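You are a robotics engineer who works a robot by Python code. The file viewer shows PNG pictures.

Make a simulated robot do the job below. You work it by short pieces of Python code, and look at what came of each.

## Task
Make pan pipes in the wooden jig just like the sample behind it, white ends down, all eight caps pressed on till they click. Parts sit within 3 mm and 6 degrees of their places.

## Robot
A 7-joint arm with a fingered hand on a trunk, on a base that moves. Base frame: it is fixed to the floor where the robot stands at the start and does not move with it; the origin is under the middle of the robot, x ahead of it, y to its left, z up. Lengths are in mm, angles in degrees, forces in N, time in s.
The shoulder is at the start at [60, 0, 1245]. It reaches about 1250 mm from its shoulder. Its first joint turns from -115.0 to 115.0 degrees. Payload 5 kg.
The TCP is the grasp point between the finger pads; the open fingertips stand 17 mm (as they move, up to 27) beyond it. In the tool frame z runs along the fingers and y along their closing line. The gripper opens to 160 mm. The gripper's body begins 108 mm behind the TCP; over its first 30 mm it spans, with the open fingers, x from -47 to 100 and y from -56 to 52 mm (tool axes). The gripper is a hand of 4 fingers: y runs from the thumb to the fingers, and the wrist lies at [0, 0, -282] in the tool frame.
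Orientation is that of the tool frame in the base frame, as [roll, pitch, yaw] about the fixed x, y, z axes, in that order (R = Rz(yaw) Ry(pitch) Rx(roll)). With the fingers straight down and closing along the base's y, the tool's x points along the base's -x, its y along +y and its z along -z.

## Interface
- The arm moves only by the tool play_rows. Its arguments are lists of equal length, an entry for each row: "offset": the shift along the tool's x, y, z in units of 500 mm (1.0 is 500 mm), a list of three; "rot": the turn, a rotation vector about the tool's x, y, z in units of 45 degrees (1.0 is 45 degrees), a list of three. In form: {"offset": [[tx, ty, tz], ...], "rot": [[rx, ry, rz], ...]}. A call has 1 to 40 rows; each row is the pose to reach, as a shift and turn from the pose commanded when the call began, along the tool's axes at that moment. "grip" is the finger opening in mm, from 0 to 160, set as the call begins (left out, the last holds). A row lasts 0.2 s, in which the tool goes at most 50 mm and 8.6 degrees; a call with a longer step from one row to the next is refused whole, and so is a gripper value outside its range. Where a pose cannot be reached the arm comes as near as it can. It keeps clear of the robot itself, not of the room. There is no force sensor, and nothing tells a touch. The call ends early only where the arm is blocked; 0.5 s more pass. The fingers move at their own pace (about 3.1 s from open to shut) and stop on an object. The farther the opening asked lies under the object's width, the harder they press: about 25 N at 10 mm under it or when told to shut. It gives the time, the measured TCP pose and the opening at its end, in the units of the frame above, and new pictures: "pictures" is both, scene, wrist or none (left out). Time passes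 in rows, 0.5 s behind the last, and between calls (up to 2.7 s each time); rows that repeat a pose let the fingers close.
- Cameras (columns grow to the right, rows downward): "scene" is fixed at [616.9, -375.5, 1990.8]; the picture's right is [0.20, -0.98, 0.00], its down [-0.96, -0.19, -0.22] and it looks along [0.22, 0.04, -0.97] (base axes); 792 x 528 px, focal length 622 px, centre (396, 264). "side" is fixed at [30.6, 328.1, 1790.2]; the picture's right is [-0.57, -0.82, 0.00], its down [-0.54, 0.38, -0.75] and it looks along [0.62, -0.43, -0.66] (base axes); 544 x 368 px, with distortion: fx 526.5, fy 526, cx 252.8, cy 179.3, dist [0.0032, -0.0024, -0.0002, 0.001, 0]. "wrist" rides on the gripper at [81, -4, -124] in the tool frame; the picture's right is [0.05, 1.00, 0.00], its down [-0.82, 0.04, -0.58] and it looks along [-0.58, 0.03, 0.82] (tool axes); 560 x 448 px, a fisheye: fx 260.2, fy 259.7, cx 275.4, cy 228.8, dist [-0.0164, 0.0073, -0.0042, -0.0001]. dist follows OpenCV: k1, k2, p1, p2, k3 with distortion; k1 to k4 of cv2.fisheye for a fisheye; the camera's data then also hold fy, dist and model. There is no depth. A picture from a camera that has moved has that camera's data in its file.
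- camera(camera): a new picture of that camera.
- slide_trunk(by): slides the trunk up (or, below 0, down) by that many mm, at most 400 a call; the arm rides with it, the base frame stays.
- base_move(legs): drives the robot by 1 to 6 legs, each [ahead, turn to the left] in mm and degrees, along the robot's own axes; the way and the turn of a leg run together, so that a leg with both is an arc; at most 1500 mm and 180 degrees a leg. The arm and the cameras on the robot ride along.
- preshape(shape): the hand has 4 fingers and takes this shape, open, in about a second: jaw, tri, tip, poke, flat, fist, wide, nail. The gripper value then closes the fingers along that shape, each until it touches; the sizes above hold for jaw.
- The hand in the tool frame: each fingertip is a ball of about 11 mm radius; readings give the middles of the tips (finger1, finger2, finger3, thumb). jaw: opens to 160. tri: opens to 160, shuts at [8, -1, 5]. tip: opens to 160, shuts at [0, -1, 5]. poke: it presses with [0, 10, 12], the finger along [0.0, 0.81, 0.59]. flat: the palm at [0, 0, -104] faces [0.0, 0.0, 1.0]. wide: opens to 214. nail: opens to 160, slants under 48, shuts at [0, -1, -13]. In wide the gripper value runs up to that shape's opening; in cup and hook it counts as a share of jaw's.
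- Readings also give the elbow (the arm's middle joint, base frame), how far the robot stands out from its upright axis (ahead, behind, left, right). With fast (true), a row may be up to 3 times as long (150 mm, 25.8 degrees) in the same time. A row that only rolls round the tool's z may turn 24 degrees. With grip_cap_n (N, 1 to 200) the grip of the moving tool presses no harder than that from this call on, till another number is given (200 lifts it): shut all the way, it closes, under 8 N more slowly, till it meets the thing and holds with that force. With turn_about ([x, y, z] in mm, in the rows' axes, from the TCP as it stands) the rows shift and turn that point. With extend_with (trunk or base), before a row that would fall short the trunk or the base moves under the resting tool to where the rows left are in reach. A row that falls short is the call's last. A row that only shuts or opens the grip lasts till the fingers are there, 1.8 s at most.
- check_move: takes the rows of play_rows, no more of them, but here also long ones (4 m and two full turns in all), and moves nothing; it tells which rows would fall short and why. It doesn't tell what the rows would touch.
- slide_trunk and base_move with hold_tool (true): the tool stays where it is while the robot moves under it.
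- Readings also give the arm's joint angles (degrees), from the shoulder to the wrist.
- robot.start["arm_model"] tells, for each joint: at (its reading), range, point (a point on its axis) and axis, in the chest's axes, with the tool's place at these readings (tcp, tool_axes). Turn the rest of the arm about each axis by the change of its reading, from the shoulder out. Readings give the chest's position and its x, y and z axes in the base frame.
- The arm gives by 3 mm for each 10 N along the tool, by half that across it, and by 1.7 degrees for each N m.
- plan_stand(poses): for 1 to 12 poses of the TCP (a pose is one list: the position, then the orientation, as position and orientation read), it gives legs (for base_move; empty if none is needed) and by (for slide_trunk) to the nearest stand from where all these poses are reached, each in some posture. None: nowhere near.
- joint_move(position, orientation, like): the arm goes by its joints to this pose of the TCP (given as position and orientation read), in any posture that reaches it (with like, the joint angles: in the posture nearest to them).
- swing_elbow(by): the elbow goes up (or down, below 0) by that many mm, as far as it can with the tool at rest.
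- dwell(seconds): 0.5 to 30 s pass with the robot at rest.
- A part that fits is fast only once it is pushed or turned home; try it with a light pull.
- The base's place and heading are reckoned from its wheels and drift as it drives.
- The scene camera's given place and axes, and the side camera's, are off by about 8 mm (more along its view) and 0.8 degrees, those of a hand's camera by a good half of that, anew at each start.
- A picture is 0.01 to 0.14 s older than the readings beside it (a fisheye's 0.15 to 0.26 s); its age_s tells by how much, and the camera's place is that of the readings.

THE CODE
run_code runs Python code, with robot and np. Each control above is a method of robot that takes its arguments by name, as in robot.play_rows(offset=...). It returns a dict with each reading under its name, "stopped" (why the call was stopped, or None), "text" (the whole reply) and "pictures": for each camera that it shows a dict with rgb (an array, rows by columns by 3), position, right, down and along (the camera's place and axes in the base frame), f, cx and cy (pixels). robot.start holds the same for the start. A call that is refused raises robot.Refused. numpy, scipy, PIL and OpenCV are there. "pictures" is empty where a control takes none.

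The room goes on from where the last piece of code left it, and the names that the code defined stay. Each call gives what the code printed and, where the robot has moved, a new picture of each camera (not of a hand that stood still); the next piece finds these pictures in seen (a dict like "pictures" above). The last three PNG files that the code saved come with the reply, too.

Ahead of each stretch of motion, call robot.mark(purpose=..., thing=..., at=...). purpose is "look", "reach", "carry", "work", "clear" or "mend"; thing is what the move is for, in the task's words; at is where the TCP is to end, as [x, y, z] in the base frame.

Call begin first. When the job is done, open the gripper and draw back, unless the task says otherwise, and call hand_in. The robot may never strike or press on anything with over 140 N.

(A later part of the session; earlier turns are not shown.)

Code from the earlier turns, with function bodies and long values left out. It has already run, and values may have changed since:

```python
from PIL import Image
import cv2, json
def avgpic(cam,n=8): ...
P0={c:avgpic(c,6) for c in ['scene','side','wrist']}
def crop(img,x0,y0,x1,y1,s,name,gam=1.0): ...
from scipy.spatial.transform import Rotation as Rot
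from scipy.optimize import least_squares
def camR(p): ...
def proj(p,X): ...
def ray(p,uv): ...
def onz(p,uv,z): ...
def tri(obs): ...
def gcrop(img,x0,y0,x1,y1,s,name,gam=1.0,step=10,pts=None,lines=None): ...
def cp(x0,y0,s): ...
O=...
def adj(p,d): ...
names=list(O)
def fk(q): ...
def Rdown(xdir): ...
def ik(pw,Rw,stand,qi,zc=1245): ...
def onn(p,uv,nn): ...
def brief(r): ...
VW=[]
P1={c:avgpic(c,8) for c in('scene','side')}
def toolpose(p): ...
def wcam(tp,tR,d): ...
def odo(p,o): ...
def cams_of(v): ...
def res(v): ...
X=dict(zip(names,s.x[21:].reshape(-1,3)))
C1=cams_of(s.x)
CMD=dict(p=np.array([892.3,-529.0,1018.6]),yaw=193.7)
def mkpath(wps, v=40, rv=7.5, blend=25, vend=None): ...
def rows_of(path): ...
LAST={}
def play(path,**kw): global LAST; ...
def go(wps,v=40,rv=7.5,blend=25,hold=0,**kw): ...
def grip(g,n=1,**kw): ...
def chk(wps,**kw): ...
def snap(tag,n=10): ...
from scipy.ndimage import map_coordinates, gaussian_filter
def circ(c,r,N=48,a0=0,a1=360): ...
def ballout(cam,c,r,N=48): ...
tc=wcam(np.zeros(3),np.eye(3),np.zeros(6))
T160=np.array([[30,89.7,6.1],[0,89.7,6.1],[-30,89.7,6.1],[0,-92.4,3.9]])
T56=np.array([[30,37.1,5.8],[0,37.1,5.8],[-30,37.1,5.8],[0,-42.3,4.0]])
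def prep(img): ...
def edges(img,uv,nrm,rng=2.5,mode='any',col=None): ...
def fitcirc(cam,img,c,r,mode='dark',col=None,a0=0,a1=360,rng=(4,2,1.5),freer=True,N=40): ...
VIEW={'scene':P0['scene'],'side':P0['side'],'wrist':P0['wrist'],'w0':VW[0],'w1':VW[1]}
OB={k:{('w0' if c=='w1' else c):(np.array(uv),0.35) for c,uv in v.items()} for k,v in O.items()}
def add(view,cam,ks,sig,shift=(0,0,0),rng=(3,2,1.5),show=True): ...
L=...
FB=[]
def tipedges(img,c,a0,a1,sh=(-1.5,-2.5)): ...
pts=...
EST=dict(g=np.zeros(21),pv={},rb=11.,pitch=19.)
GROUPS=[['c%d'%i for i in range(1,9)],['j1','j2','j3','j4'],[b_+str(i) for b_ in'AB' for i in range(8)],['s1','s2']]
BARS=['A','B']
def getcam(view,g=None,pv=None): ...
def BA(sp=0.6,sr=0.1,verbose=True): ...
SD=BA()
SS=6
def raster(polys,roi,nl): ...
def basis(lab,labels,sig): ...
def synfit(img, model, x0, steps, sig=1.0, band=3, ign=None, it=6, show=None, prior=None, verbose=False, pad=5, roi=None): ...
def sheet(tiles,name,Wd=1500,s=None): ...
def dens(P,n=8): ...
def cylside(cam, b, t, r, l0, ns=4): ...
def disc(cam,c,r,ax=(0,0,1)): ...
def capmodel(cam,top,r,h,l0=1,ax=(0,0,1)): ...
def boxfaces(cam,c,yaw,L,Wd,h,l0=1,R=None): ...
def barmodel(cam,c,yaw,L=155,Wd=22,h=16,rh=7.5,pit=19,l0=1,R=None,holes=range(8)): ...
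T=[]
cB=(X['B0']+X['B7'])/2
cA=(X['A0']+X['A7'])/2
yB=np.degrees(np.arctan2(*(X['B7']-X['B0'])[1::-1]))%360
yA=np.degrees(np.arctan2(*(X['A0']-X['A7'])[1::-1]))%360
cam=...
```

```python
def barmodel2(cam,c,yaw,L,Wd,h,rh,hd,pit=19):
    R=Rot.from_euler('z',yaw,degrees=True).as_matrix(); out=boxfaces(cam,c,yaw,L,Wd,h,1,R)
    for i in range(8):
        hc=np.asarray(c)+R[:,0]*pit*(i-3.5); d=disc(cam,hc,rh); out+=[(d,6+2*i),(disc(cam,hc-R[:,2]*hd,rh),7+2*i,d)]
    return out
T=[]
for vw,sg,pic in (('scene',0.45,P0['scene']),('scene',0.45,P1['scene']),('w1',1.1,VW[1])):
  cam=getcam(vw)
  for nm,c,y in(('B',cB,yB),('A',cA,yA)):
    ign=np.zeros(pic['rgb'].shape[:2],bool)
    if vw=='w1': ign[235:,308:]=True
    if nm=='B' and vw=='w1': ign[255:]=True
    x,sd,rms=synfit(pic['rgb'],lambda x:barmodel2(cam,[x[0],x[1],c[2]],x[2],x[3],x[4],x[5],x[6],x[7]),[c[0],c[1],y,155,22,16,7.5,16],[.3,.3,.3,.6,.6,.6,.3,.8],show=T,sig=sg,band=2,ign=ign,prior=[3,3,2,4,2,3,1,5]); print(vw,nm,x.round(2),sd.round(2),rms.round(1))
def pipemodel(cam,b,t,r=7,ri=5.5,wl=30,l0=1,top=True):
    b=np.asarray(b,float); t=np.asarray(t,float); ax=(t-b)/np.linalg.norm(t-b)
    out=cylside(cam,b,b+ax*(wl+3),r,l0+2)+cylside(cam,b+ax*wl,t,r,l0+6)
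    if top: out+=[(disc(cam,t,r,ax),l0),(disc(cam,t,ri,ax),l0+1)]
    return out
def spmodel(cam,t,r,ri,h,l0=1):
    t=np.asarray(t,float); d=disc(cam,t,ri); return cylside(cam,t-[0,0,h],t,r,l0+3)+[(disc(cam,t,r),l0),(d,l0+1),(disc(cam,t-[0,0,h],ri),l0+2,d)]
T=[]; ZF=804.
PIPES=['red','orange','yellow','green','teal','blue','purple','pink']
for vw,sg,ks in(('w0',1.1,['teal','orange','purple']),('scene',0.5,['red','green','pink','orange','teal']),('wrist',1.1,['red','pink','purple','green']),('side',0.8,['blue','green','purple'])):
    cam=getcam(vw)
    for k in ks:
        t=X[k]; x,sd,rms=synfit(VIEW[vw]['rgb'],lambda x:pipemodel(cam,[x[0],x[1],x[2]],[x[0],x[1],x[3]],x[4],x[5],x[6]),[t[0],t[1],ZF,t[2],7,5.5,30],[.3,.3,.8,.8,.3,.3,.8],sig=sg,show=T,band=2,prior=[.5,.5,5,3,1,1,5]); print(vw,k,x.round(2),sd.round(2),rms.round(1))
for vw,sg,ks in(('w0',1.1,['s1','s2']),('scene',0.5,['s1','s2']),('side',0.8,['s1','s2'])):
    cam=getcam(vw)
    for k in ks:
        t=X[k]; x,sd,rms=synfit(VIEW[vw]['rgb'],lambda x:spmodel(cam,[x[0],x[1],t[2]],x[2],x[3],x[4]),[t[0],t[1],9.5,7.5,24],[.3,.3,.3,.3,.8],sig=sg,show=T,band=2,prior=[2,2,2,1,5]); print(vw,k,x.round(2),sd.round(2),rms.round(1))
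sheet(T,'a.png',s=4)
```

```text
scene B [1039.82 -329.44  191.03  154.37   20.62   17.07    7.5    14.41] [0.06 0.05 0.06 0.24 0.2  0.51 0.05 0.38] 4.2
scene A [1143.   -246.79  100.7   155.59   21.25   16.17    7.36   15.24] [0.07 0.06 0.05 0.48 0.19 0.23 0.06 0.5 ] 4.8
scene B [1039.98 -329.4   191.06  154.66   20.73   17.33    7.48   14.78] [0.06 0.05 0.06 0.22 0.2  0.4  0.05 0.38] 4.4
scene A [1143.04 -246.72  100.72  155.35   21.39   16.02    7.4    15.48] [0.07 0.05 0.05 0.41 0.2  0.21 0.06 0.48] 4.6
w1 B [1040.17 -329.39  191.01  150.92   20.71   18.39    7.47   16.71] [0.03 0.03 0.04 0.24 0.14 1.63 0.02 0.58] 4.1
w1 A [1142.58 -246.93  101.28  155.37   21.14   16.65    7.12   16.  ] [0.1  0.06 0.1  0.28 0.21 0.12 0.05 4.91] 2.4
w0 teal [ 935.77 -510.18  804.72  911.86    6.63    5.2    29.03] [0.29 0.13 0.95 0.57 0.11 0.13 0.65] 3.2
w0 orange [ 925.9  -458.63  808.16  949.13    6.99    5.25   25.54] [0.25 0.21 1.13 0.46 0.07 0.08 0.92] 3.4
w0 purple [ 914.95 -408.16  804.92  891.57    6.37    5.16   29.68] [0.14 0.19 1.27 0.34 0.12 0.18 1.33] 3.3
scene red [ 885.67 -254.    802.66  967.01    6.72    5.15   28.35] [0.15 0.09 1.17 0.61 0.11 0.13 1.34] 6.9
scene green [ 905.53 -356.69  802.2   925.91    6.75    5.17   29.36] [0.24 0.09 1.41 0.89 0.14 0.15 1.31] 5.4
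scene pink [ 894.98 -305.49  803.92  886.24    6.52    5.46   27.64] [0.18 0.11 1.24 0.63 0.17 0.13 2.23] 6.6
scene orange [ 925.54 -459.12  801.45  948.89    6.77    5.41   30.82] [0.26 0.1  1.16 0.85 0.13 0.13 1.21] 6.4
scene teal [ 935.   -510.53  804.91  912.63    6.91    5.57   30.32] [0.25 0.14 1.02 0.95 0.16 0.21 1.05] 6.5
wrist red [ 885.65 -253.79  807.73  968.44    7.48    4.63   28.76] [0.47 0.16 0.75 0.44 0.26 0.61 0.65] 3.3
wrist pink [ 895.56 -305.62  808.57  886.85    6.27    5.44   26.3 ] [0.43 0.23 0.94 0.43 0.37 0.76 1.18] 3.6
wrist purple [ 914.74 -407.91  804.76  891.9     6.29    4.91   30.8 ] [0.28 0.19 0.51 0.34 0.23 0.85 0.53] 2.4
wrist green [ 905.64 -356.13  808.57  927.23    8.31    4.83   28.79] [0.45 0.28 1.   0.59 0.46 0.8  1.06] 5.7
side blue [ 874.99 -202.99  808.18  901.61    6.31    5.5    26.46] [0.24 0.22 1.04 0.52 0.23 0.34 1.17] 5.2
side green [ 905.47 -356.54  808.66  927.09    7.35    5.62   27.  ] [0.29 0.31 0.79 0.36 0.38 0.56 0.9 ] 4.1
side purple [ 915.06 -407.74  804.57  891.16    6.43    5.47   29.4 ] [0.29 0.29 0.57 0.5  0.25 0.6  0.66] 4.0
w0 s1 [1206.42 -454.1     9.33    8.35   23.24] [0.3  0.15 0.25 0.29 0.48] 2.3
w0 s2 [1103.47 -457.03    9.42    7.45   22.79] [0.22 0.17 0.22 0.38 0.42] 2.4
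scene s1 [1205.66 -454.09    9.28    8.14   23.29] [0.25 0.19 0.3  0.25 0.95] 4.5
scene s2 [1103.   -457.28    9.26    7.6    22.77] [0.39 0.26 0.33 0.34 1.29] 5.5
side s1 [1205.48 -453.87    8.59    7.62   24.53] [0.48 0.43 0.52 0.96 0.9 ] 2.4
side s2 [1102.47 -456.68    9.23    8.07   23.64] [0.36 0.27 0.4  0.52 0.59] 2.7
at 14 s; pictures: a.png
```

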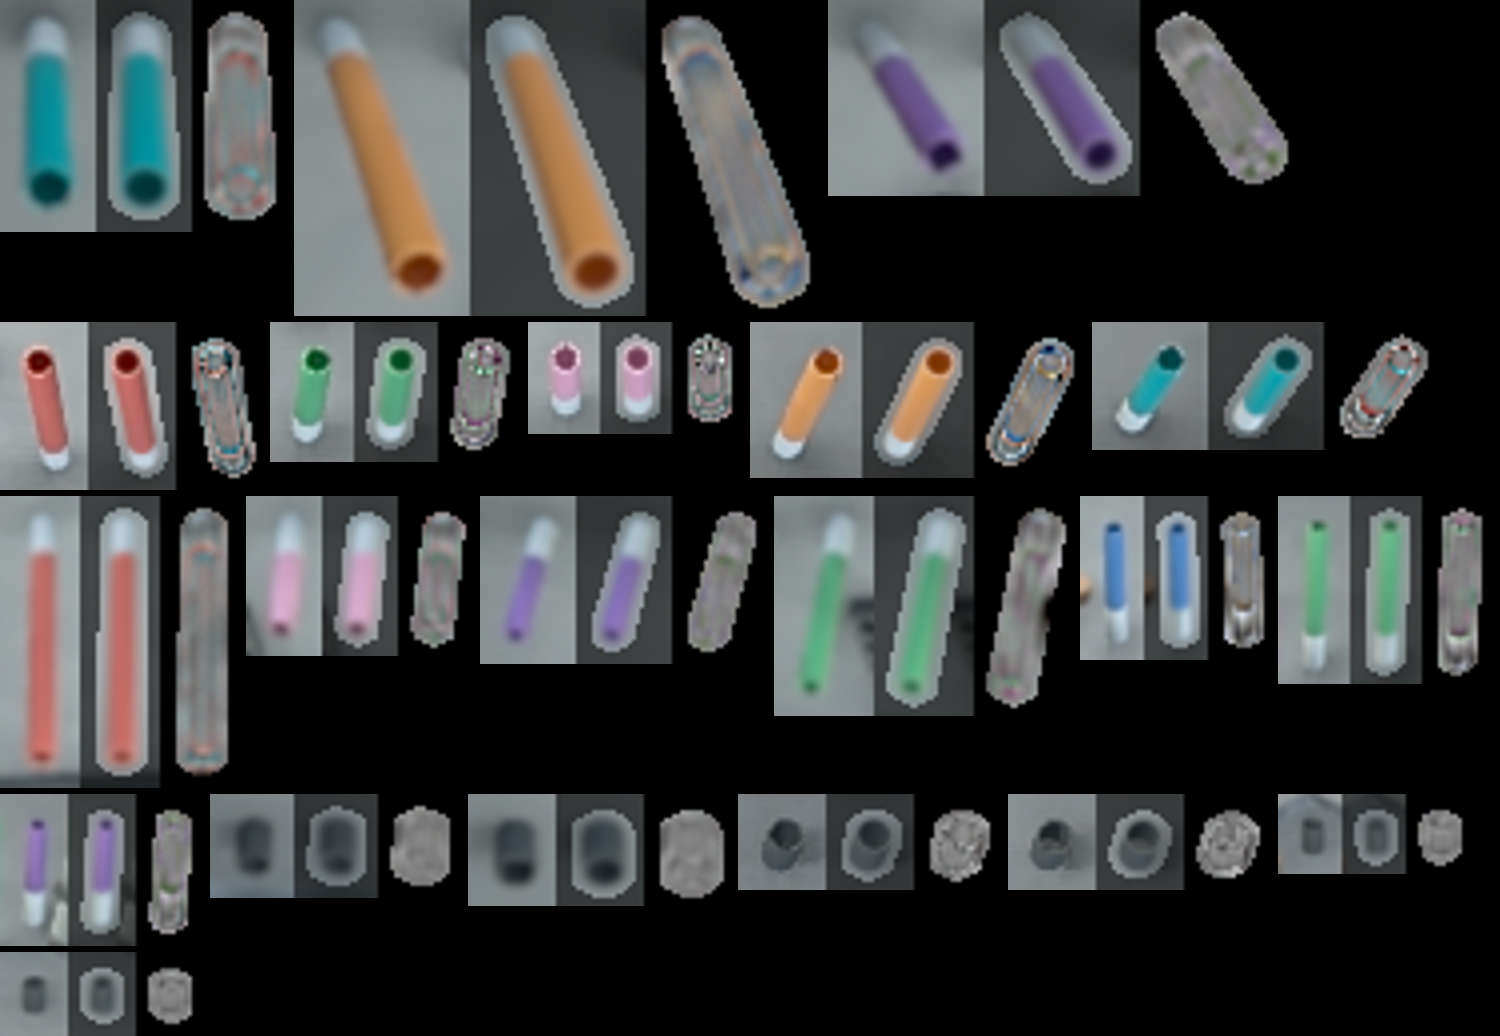

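```python
def ydir(yaw): return Rdown(yaw)[:,1]
def xdir(yaw): return Rdown(yaw)[:,0]
def truepose(view):
    tp,tR=toolpose(VIEW[view]); d=EST['pv'].get(view,np.zeros(6)); return tp+d[:3],Rot.from_rotvec(np.radians(d[3:])).as_matrix()@tR
off=truepose('w1')[0]-VW[1]['cmd'][0]; print(off)
g=np.array([1040.1,-329.4,822.8])+1.2*ydir(191)-off
robot.mark(purpose='reach',thing='lower bar',at=g.tolist())
r=go([(g[0],g[1],850,191.05),(g[0],g[1],g[2],191.05,14)],grip=36); print(r['fingertips'])
p=snap('atB'); VIEW['w2']=p
r=grip(10); print(r['fingertips'])
p=snap('gripB'); VIEW['w3']=p
gcrop(VW[2]['rgb'],170,30,400,330,4,'a.png',0.6); gcrop(VW[3]['rgb'],170,30,400,330,4,'b.png',0.6)
```

```text
[-0.44488278  0.68425165 -0.61346189]
t 15.0 cmd [1040.3 -328.9  823.4] 191.1 err [-1.4  1.4 -0.2] [179.9, -0.2, -169.1] gap 34.5 rows 4 
[[29.8, 26.7, 6.6], [0.8, 26.3, 5.2], [-30.0, 25.5, 6.2], [-0.6, -27.2, 3.0]]
view 2 atB cam-tcp minus cmd [-0.63 -0.16 -0.66] rot [ 0.    0.18 -0.02]
t 15.7 cmd [1040.3 -328.9  823.4] 191.1 err [-1.3  1.2  0.3] [180.0, -0.2, -169.1] gap 20.7 rows 1 
[[30.3, 20.4, 6.3], [0.0, 19.5, 6.5], [-29.2, 19.2, 5.6], [0.0, -22.4, 4.0]]
view 3 gripB cam-tcp minus cmd [-0.59 -0.25 -0.35] rot [-0.03  0.16 -0.03]
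at 16 s; pictures: scene, wrist, side, a.png, b.png
```

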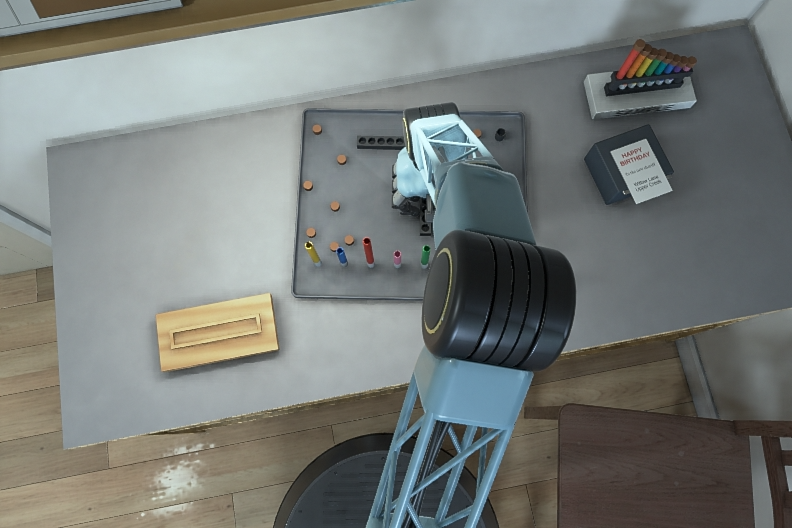

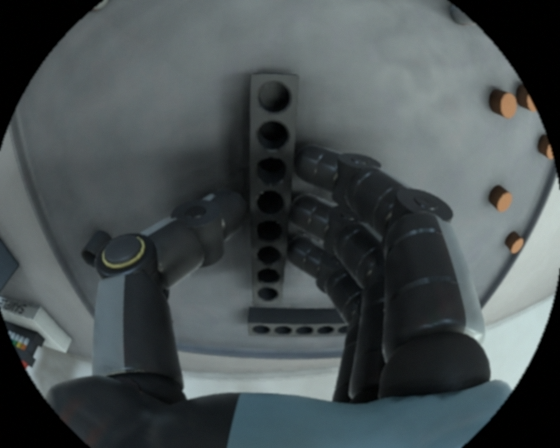

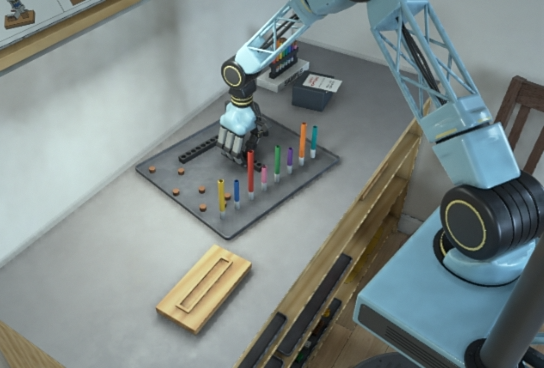

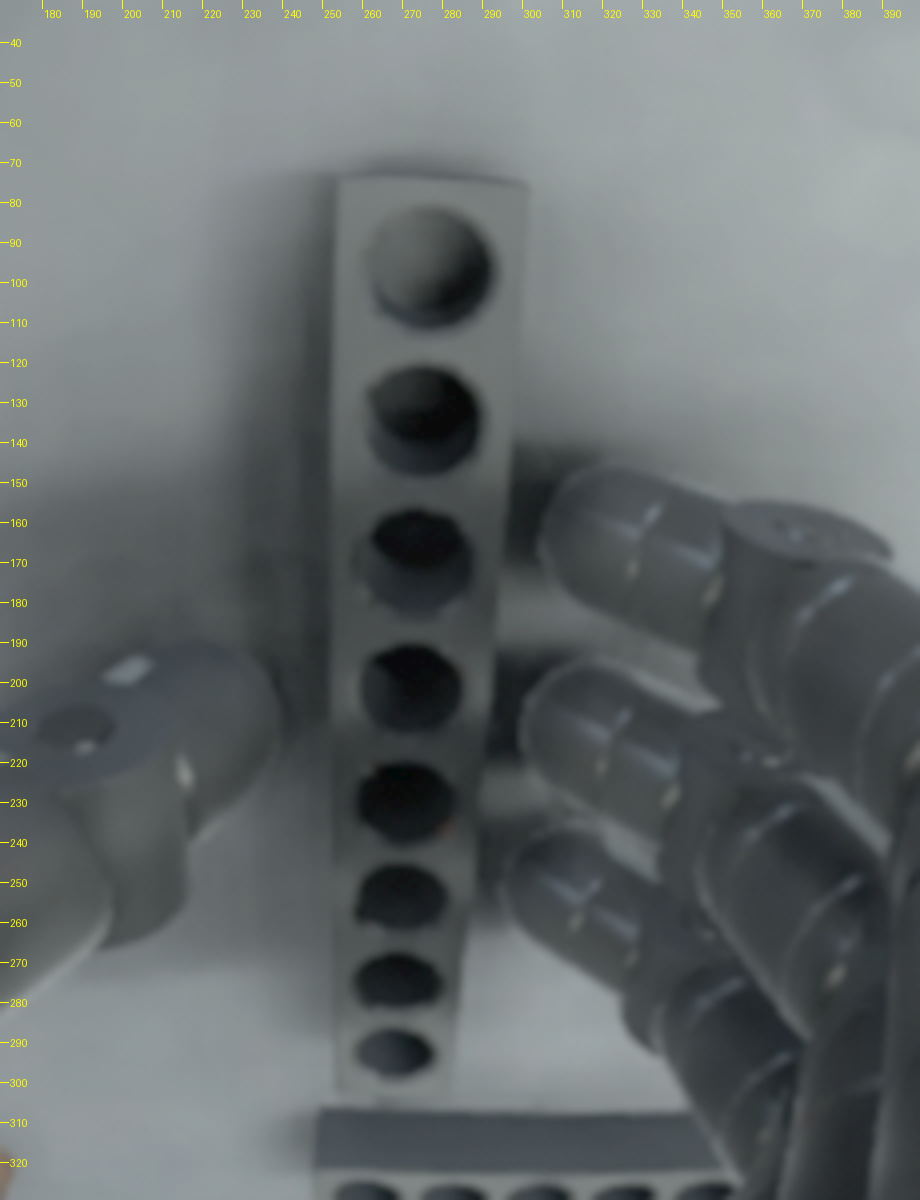

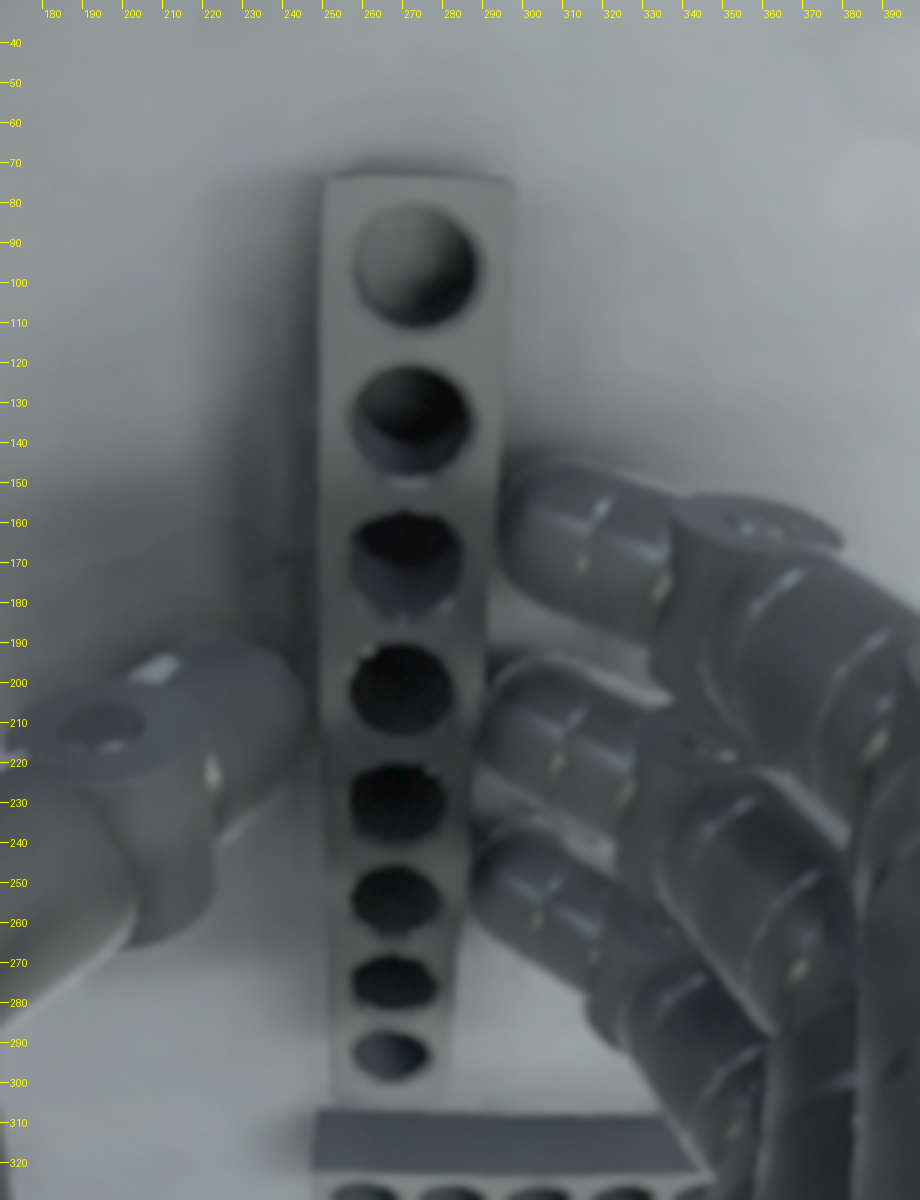

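```python
def addcaps(view,ks,sig=0.25,bl=1.1,T=None,ign=None):
    cam=getcam(view)
    for k in ks:
        x,sd,rms=synfit(VIEW[view]['rgb'],lambda x:capmodel(cam,[x[0],x[1],X[k][2]],8.7,11.7),X[k][:2],[.4,.4],show=T,band=2,sig=bl,ign=ign,it=10)
        OB[k][view]=(proj(cam,[x[0],x[1],X[k][2]])[0],sig); print(view,k,(x-X[k][:2]).round(2),sd.round(2),rms.round(1))
T=[]
addcaps('w1',['c3','c4','c5','c6','c7','c8'],T=T); addcaps('w2',['c3','c4','c6'],T=T); addcaps('scene',['c1','c2','c3','c4','c5','c6','c8'],0.15,0.5,T=T); addcaps('side',['c1','c2','c3','c4','c5','c8'],0.15,0.8,T=T); addcaps('w0',['c8'],T=T); addcaps('wrist',['c1','c2','c4','c8'],T=T)
sheet(T,'a.png',s=4)
L=add('w2',getcam('w2'),['B%d'%i for i in range(8)]+['A7','A6','A5','A4'],0.3)
gcrop(VW[2]['rgb'],220,60,360,345,5,'b.png',0.6,lines=L)
SD=BA()
for k in ['B0','B7','A0','A7','c4','s1','s2','j1','j2','j3','j4']: print(k,X[k].round(1),SD[k].round(1))
for v in('w0','w1','w2'): print(v,(truepose(v)[0]-VIEW[v]['cmd'][0]).round(2))
```

```text
w1 c3 [-0.26 -0.61] [0.11 0.16] 3.4
w1 c4 [-0.01 -0.11] [0.05 0.06] 2.1
w1 c5 [-0.04 -0.76] [0.07 0.1 ] 2.8
w1 c6 [ 0.   -0.35] [0.07 0.07] 3.2
w1 c7 [0.03 0.07] [0.06 0.06] 2.5
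w1 c8 [ 1.24 -0.5 ] [0.23 0.16] 2.0
w2 c3 [0.13 1.95] [0.15 0.26] 5.5
w2 c4 [0.23 1.57] [0.05 0.08] 2.9
w2 c6 [-0.27  0.5 ] [0.08 0.09] 5.0
scene c1 [ 0.17 -0.02] [0.17 0.2 ] 4.7
scene c2 [-0.02  0.01] [0.19 0.18] 5.7
scene c3 [ 0.18 -0.28] [0.15 0.15] 5.6
scene c4 [0.33 0.08] [0.16 0.17] 5.6
scene c5 [ 0.3  -0.09] [0.14 0.14] 5.5
scene c6 [ 0.08 -0.17] [0.12 0.13] 4.9
scene c8 [0.47 0.1 ] [0.26 0.26] 3.9
side c1 [ 0.13 -0.67] [0.4  0.33] 2.9
side c2 [0.66 0.1 ] [0.33 0.31] 3.2
side c3 [ 0.6  -0.29] [0.34 0.28] 3.6
side c4 [ 0.3  -0.57] [0.29 0.24] 3.2
side c5 [ 0.48 -0.39] [0.23 0.22] 3.0
side c8 [-0.01 -0.13] [0.38 0.32] 1.8
w0 c8 [1.19 0.62] [0.23 0.22] 1.5
wrist c1 [2.95 0.74] [0.54 0.41] 1.6
wrist c2 [2.54 1.04] [0.29 0.36] 1.5
wrist c4 [1.94 0.58] [0.21 0.22] 1.7
wrist c8 [ 4.   -0.72] [0.43 0.54] 1.0
w2 B0 [ 1.6 -0.2] 7.27 0.21 [0. 0.]
w2 B1 [ 1.9 -0.2] 7.69 0.58 [0. 0.]
w2 B2 [ 1.1 -0.2] 7.27 0.26 [0. 0.]
w2 B3 [ 1.4 -0.3] 7.55 0.47 [0. 0.]
w2 B4 [ 0.9 -0.5] 7.24 0.18 [0. 0.]
w2 B5 [ 0.7 -0.6] 7.43 0.27 [0. 0.]
w2 B6 [ 0.7 -0.7] 7.37 0.26 [0. 0.]
w2 B7 [ 0.5 -0.9] 7.65 0.36 [0. 0.]
w2 A7 [2.5 0.2] 7.17 0.19 [0. 0.]
w2 A6 [2.4 0.5] 7.18 0.25 [0. 0.]
w2 A5 [2.3 0.5] 7.13 0.27 [0. 0.]
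w2 A4 [2.  0.8] 6.97 0.25 [0. 0.]
mount [-1.1   1.73 -0.08  0.12 -0.39  0.34] sd [0.43 0.48 0.55 0.1  0.08 0.14] odo [-3.34 -1.5   0.46] rb 10.77 pitch 18.968 0.063
scene 38 rms 0.43 max 2.2 s2 
side 25 rms 0.45 max 0.9 c4 
w0 9 rms 0.41 max 0.9 s1 [ 0.76  0.63  1.53  0.12 -0.15  0.06]
w1 19 rms 0.46 max 1.5 B6 [-0.33 -1.18 -0.58 -0.02  0.02 -0.  ]
w2 15 rms 0.47 max 1.3 B3 [-0.32  0.3  -0.46 -0.    0.01 -0.09]
wrist 18 rms 0.48 max 1.4 A7 
B0 [1105.1 -317.   822.5] [0.8 0.7 0.9]
B7 [ 974.7 -342.2  822.5] [0.6 0.7 0.9]
A0 [1130.3 -182.   822.5] [0.9 1.  0.9]
A7 [1154.9 -312.5  822.5] [0.9 0.8 0.9]
c4 [ 984.6 -158.8  817. ] [0.7 0.9 0.9]
s1 [1205.6 -453.5  827.8] [1.4 1.  1.2]
s2 [1103.  -457.   827.8] [1.1 0.8 1.2]
j1 [698.4 121.  824.1] [1.5 1.8 1.4]
j2 [784.8 -80.1 824.1] [1.1 1.3 1.4]
j3 [ 684.1 -122.8  824.1] [1.1 1.4 1.4]
j4 [598.9  78.4 824.1] [1.6 1.9 1.4]
w0 [0.57 0.32 1.32]
w1 [-0.28  0.24  0.06]
w2 [-0.95  0.14 -1.12]
at 16 s; pictures: a.png, b.png
```

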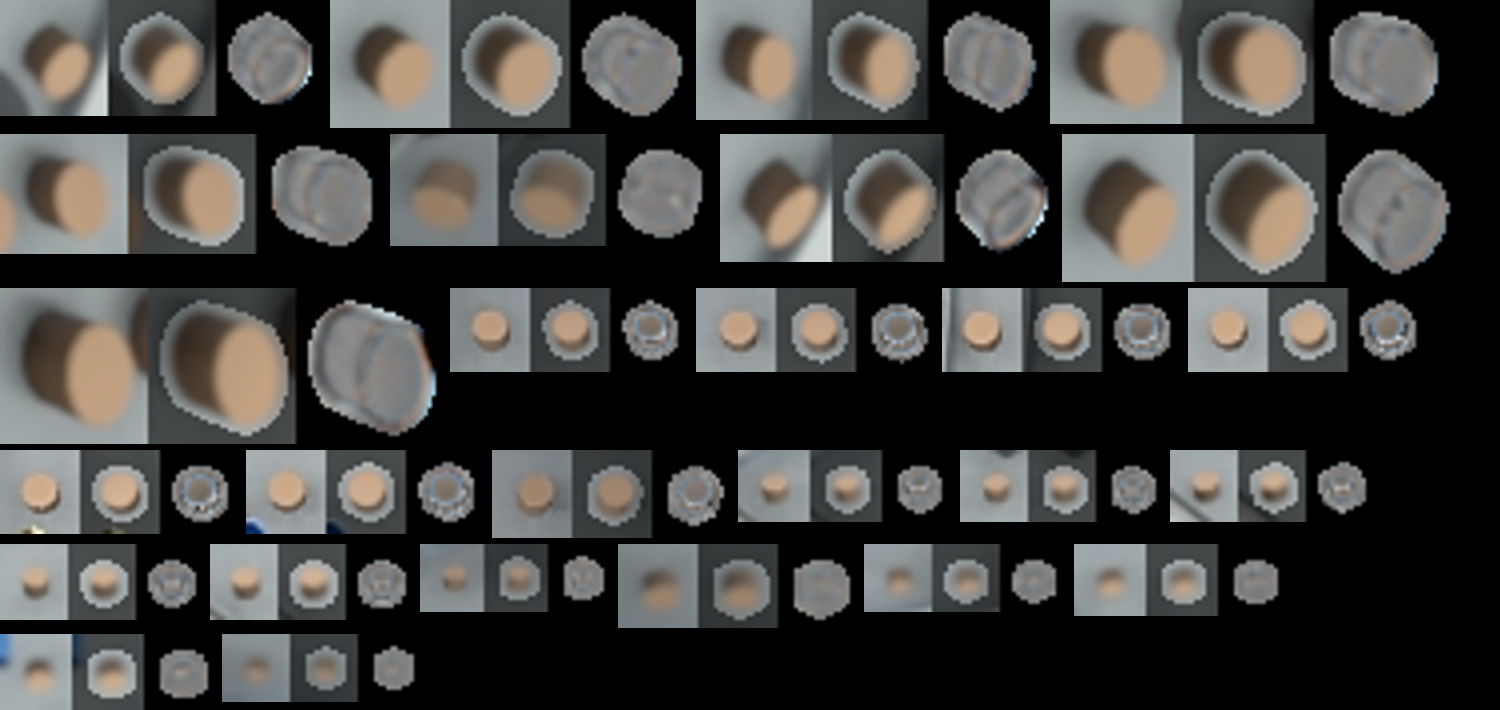

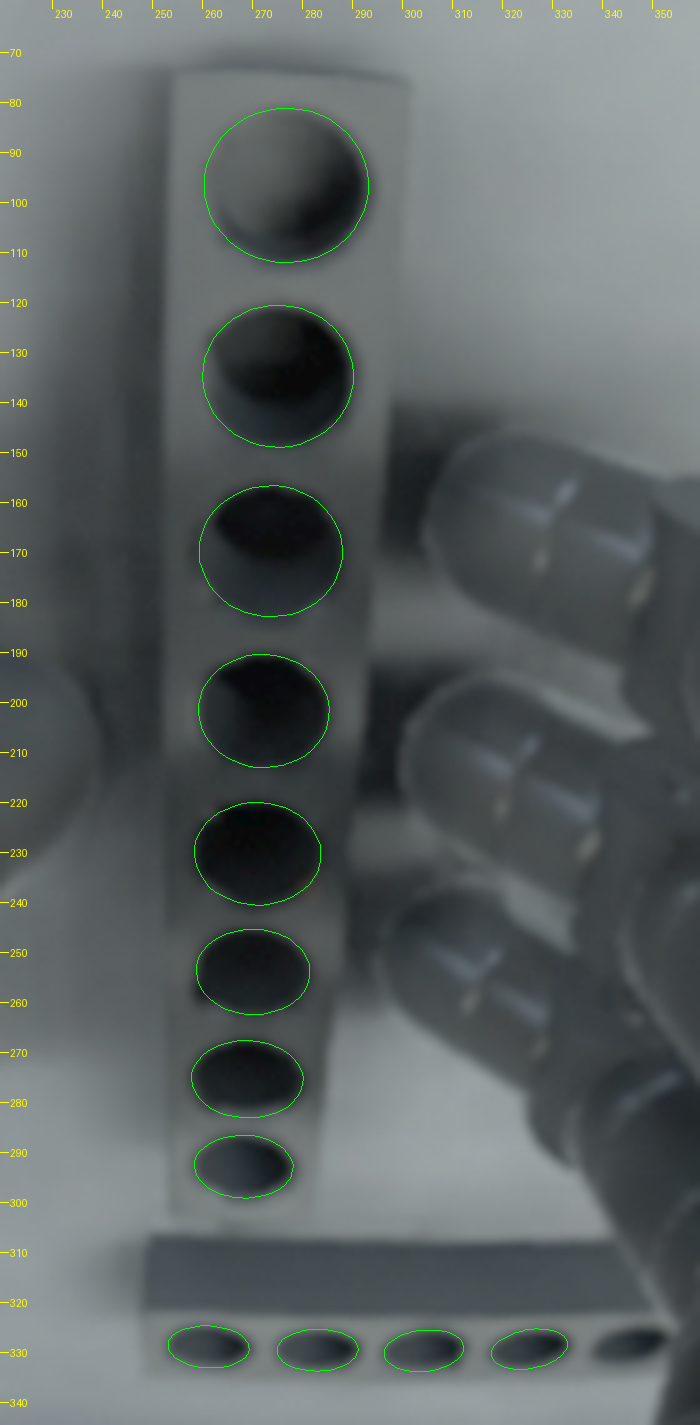

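```python
JC=np.mean([X['j%d'%i] for i in range(1,5)],0); e=(X['j1']+X['j4']-X['j2']-X['j3']); JY=np.degrees(np.arctan2(e[1],e[0])); print(JC,JY)
wp=[(1040.3,-328.9,865,191.05,25),(1020,-270,996,175),(830,-112,1002,135),(735,-30,925,JY)]
chk(wp,blend=45)
robot.mark(purpose='carry',thing='lower bar',at=[JC[0],JC[1],JC[2]+18])
r=go(wp,blend=45); print(r['joint angles'],r['elbow'])
p=snap('jig approach'); VIEW['w4']=p
gcrop(p['rgb'],130,60,480,360,4,'a.png',0.8)
```

```text
[691.53062204  -0.87566514 824.10184743] 113.10163431147357
every row is in reach
fingertips at the last pose, as now bent (base frame): [[742.0, 7.0, 920.0], [754.0, -20.0, 920.0], [765.0, -48.0, 920.0], [715.0, -37.0, 922.0]]
t 19.7 cmd [735. -30. 925.] 113.1 err [0.2 3.3 0.1] [179.8, -0.1, 113.2] gap 19.5 rows 17 
[-21.1, 25.9, 7.8, 120.5, -6.1, 33.7, 23.7] [529.7, -239.9, 1566.1]
view 4 jig approach cam-tcp minus cmd [ 0.64  4.71 -1.38] rot [ 0.17 -0.07  0.25]
at 20 s; pictures: scene, wrist, side, a.png
```

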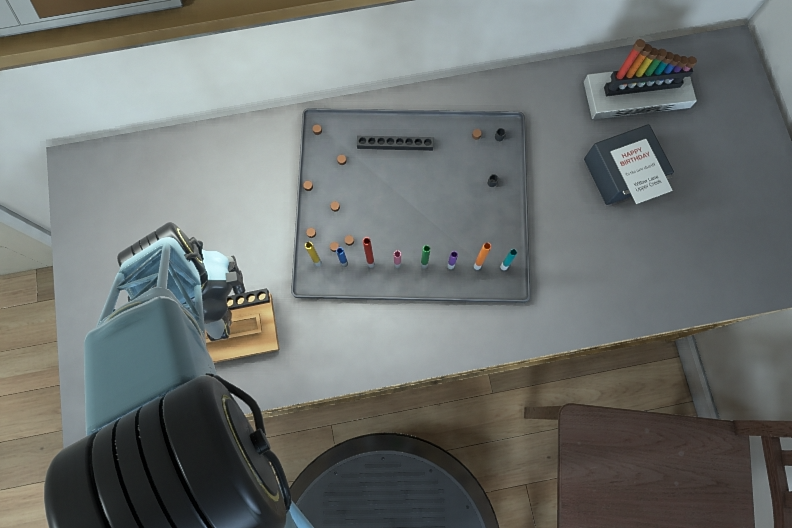

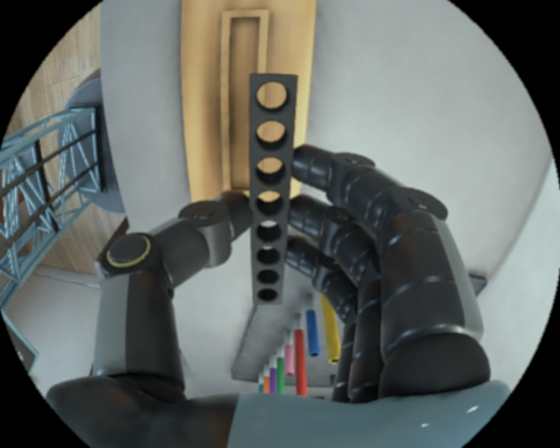

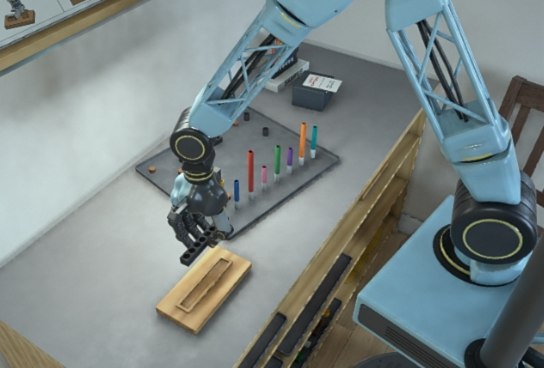

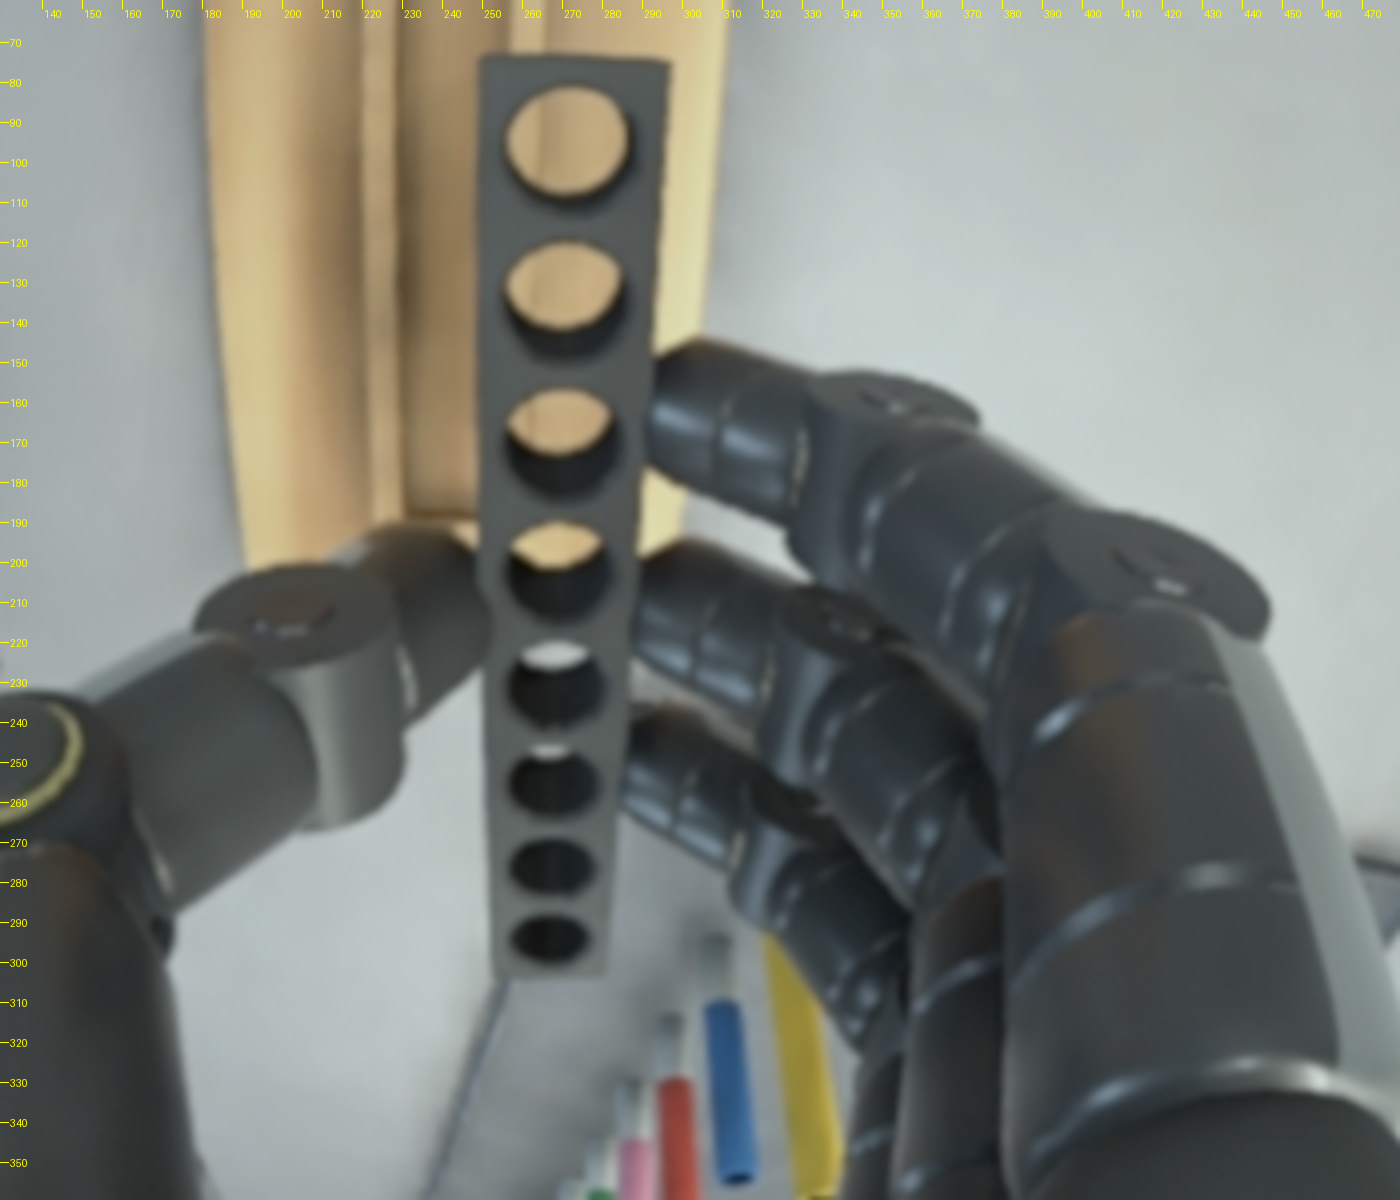

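```python
p=snap('jig approach rest'); VIEW['w5']=p
print(toolpose(seen['wrist'])[0]-CMD['p'])
g0=VW[4]['rgb'].mean(2)[0:70,170:330].astype(np.float32); g1=p['rgb'].mean(2)[0:70,170:330].astype(np.float32)
def shift(a,b):
    M=np.eye(2,3,dtype=np.float32); cv2.findTransformECC(a,b,M,cv2.MOTION_TRANSLATION); return M[:,2]
print(shift(g0,g1))
print(robot.check_move(offset=[[0,0,0]],rot=[[0,0,0]])['text'], LAST['fingertips'])
print(LAST['text'])
def jigmodel(cam,x,l0=1):
    cx,cy,cz,yaw,L,Wd,h,pl,pw,rt,rh=x; c=np.array([cx,cy,cz]); R=Rot.from_euler('z',yaw,degrees=True).as_matrix()
    out=boxfaces(cam,c,yaw,L,Wd,h,l0)+boxfaces(cam,c+[0,0,rh],yaw,pl+2*rt,pw+2*rt,rh,l0+5)
    co=lambda z:[c+R[:,0]*a*pl/2+R[:,1]*b*pw/2+[0,0,z] for a,b in((1,1),(-1,1),(-1,-1),(1,-1))]
    top=proj(cam,dens(co(rh))); out+=[(top,l0+10),(proj(cam,dens(co(0))),l0+11,top)]
    return out
JX=np.array([JC[0],JC[1],JC[2],JY,219,109,20,157,24,5,5])
for vw,nm,roi,s_ in(('w5','a.png',(170,0,330,215),6),('scene','b.png',(150,285,285,380),10),('side','c.png',(150,238,258,340),10)):
    L=[np.vstack([q[0],q[0][:1]]) for q in jigmodel(getcam(vw),JX)]
    gcrop(VIEW[vw]['rgb'],*roi,s_,nm,1,lines=L)
```

```text
view 5 jig approach rest cam-tcp minus cmd [ 0.64  4.71 -1.38] rot [ 0.17 -0.07  0.25]
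[ 0.64314294  4.71486986 -1.37652333]
[-0.00092212 -0.00289348]
every row is in reach
fingertips at the last pose, as now bent (base frame): [[740.0, 6.0, 920.0], [753.0, -21.0, 920.0], [764.0, -48.0, 920.0], [716.0, -36.0, 923.0]] [[30.3, 18.9, 6.2], [0.1, 19.1, 5.5], [-29.9, 19.1, 6.0], [0.1, -20.5, 3.0]]
time_s: 19.7
position: [735.2, -26.7, 925.1]
orientation: [179.8, -0.1, 113.2]
finger_gap: 19.5
shape: jaw
fingertips: [[30.3, 18.9, 6.2], [0.1, 19.1, 5.5], [-29.9, 19.1, 6.0], [0.1, -20.5, 3.0]]
joint angles: [-21.1, 25.9, 7.8, 120.5, -6.1, 33.7, 23.7]
elbow: [529.7, -239.9, 1566.1]
joints allow a turn about the tool's z of: [210.0, -250.0]
trunk travel left (down, up): [-490.0, 500.0]
robot x, y, heading: [266.9, -405.2, 13.5]
stands out: [621.0, 310.0, 361.0, 350.0]
chest position: [265.2, -404.0, 1136.3]
chest axes: [[0.9719, 0.2353, -0.0001], [-0.2353, 0.9719, -0.0001], [0.0001, 0.0001, 1.0]]
at 20 s; pictures: scene, wrist, side, a.png, b.png, c.png
```

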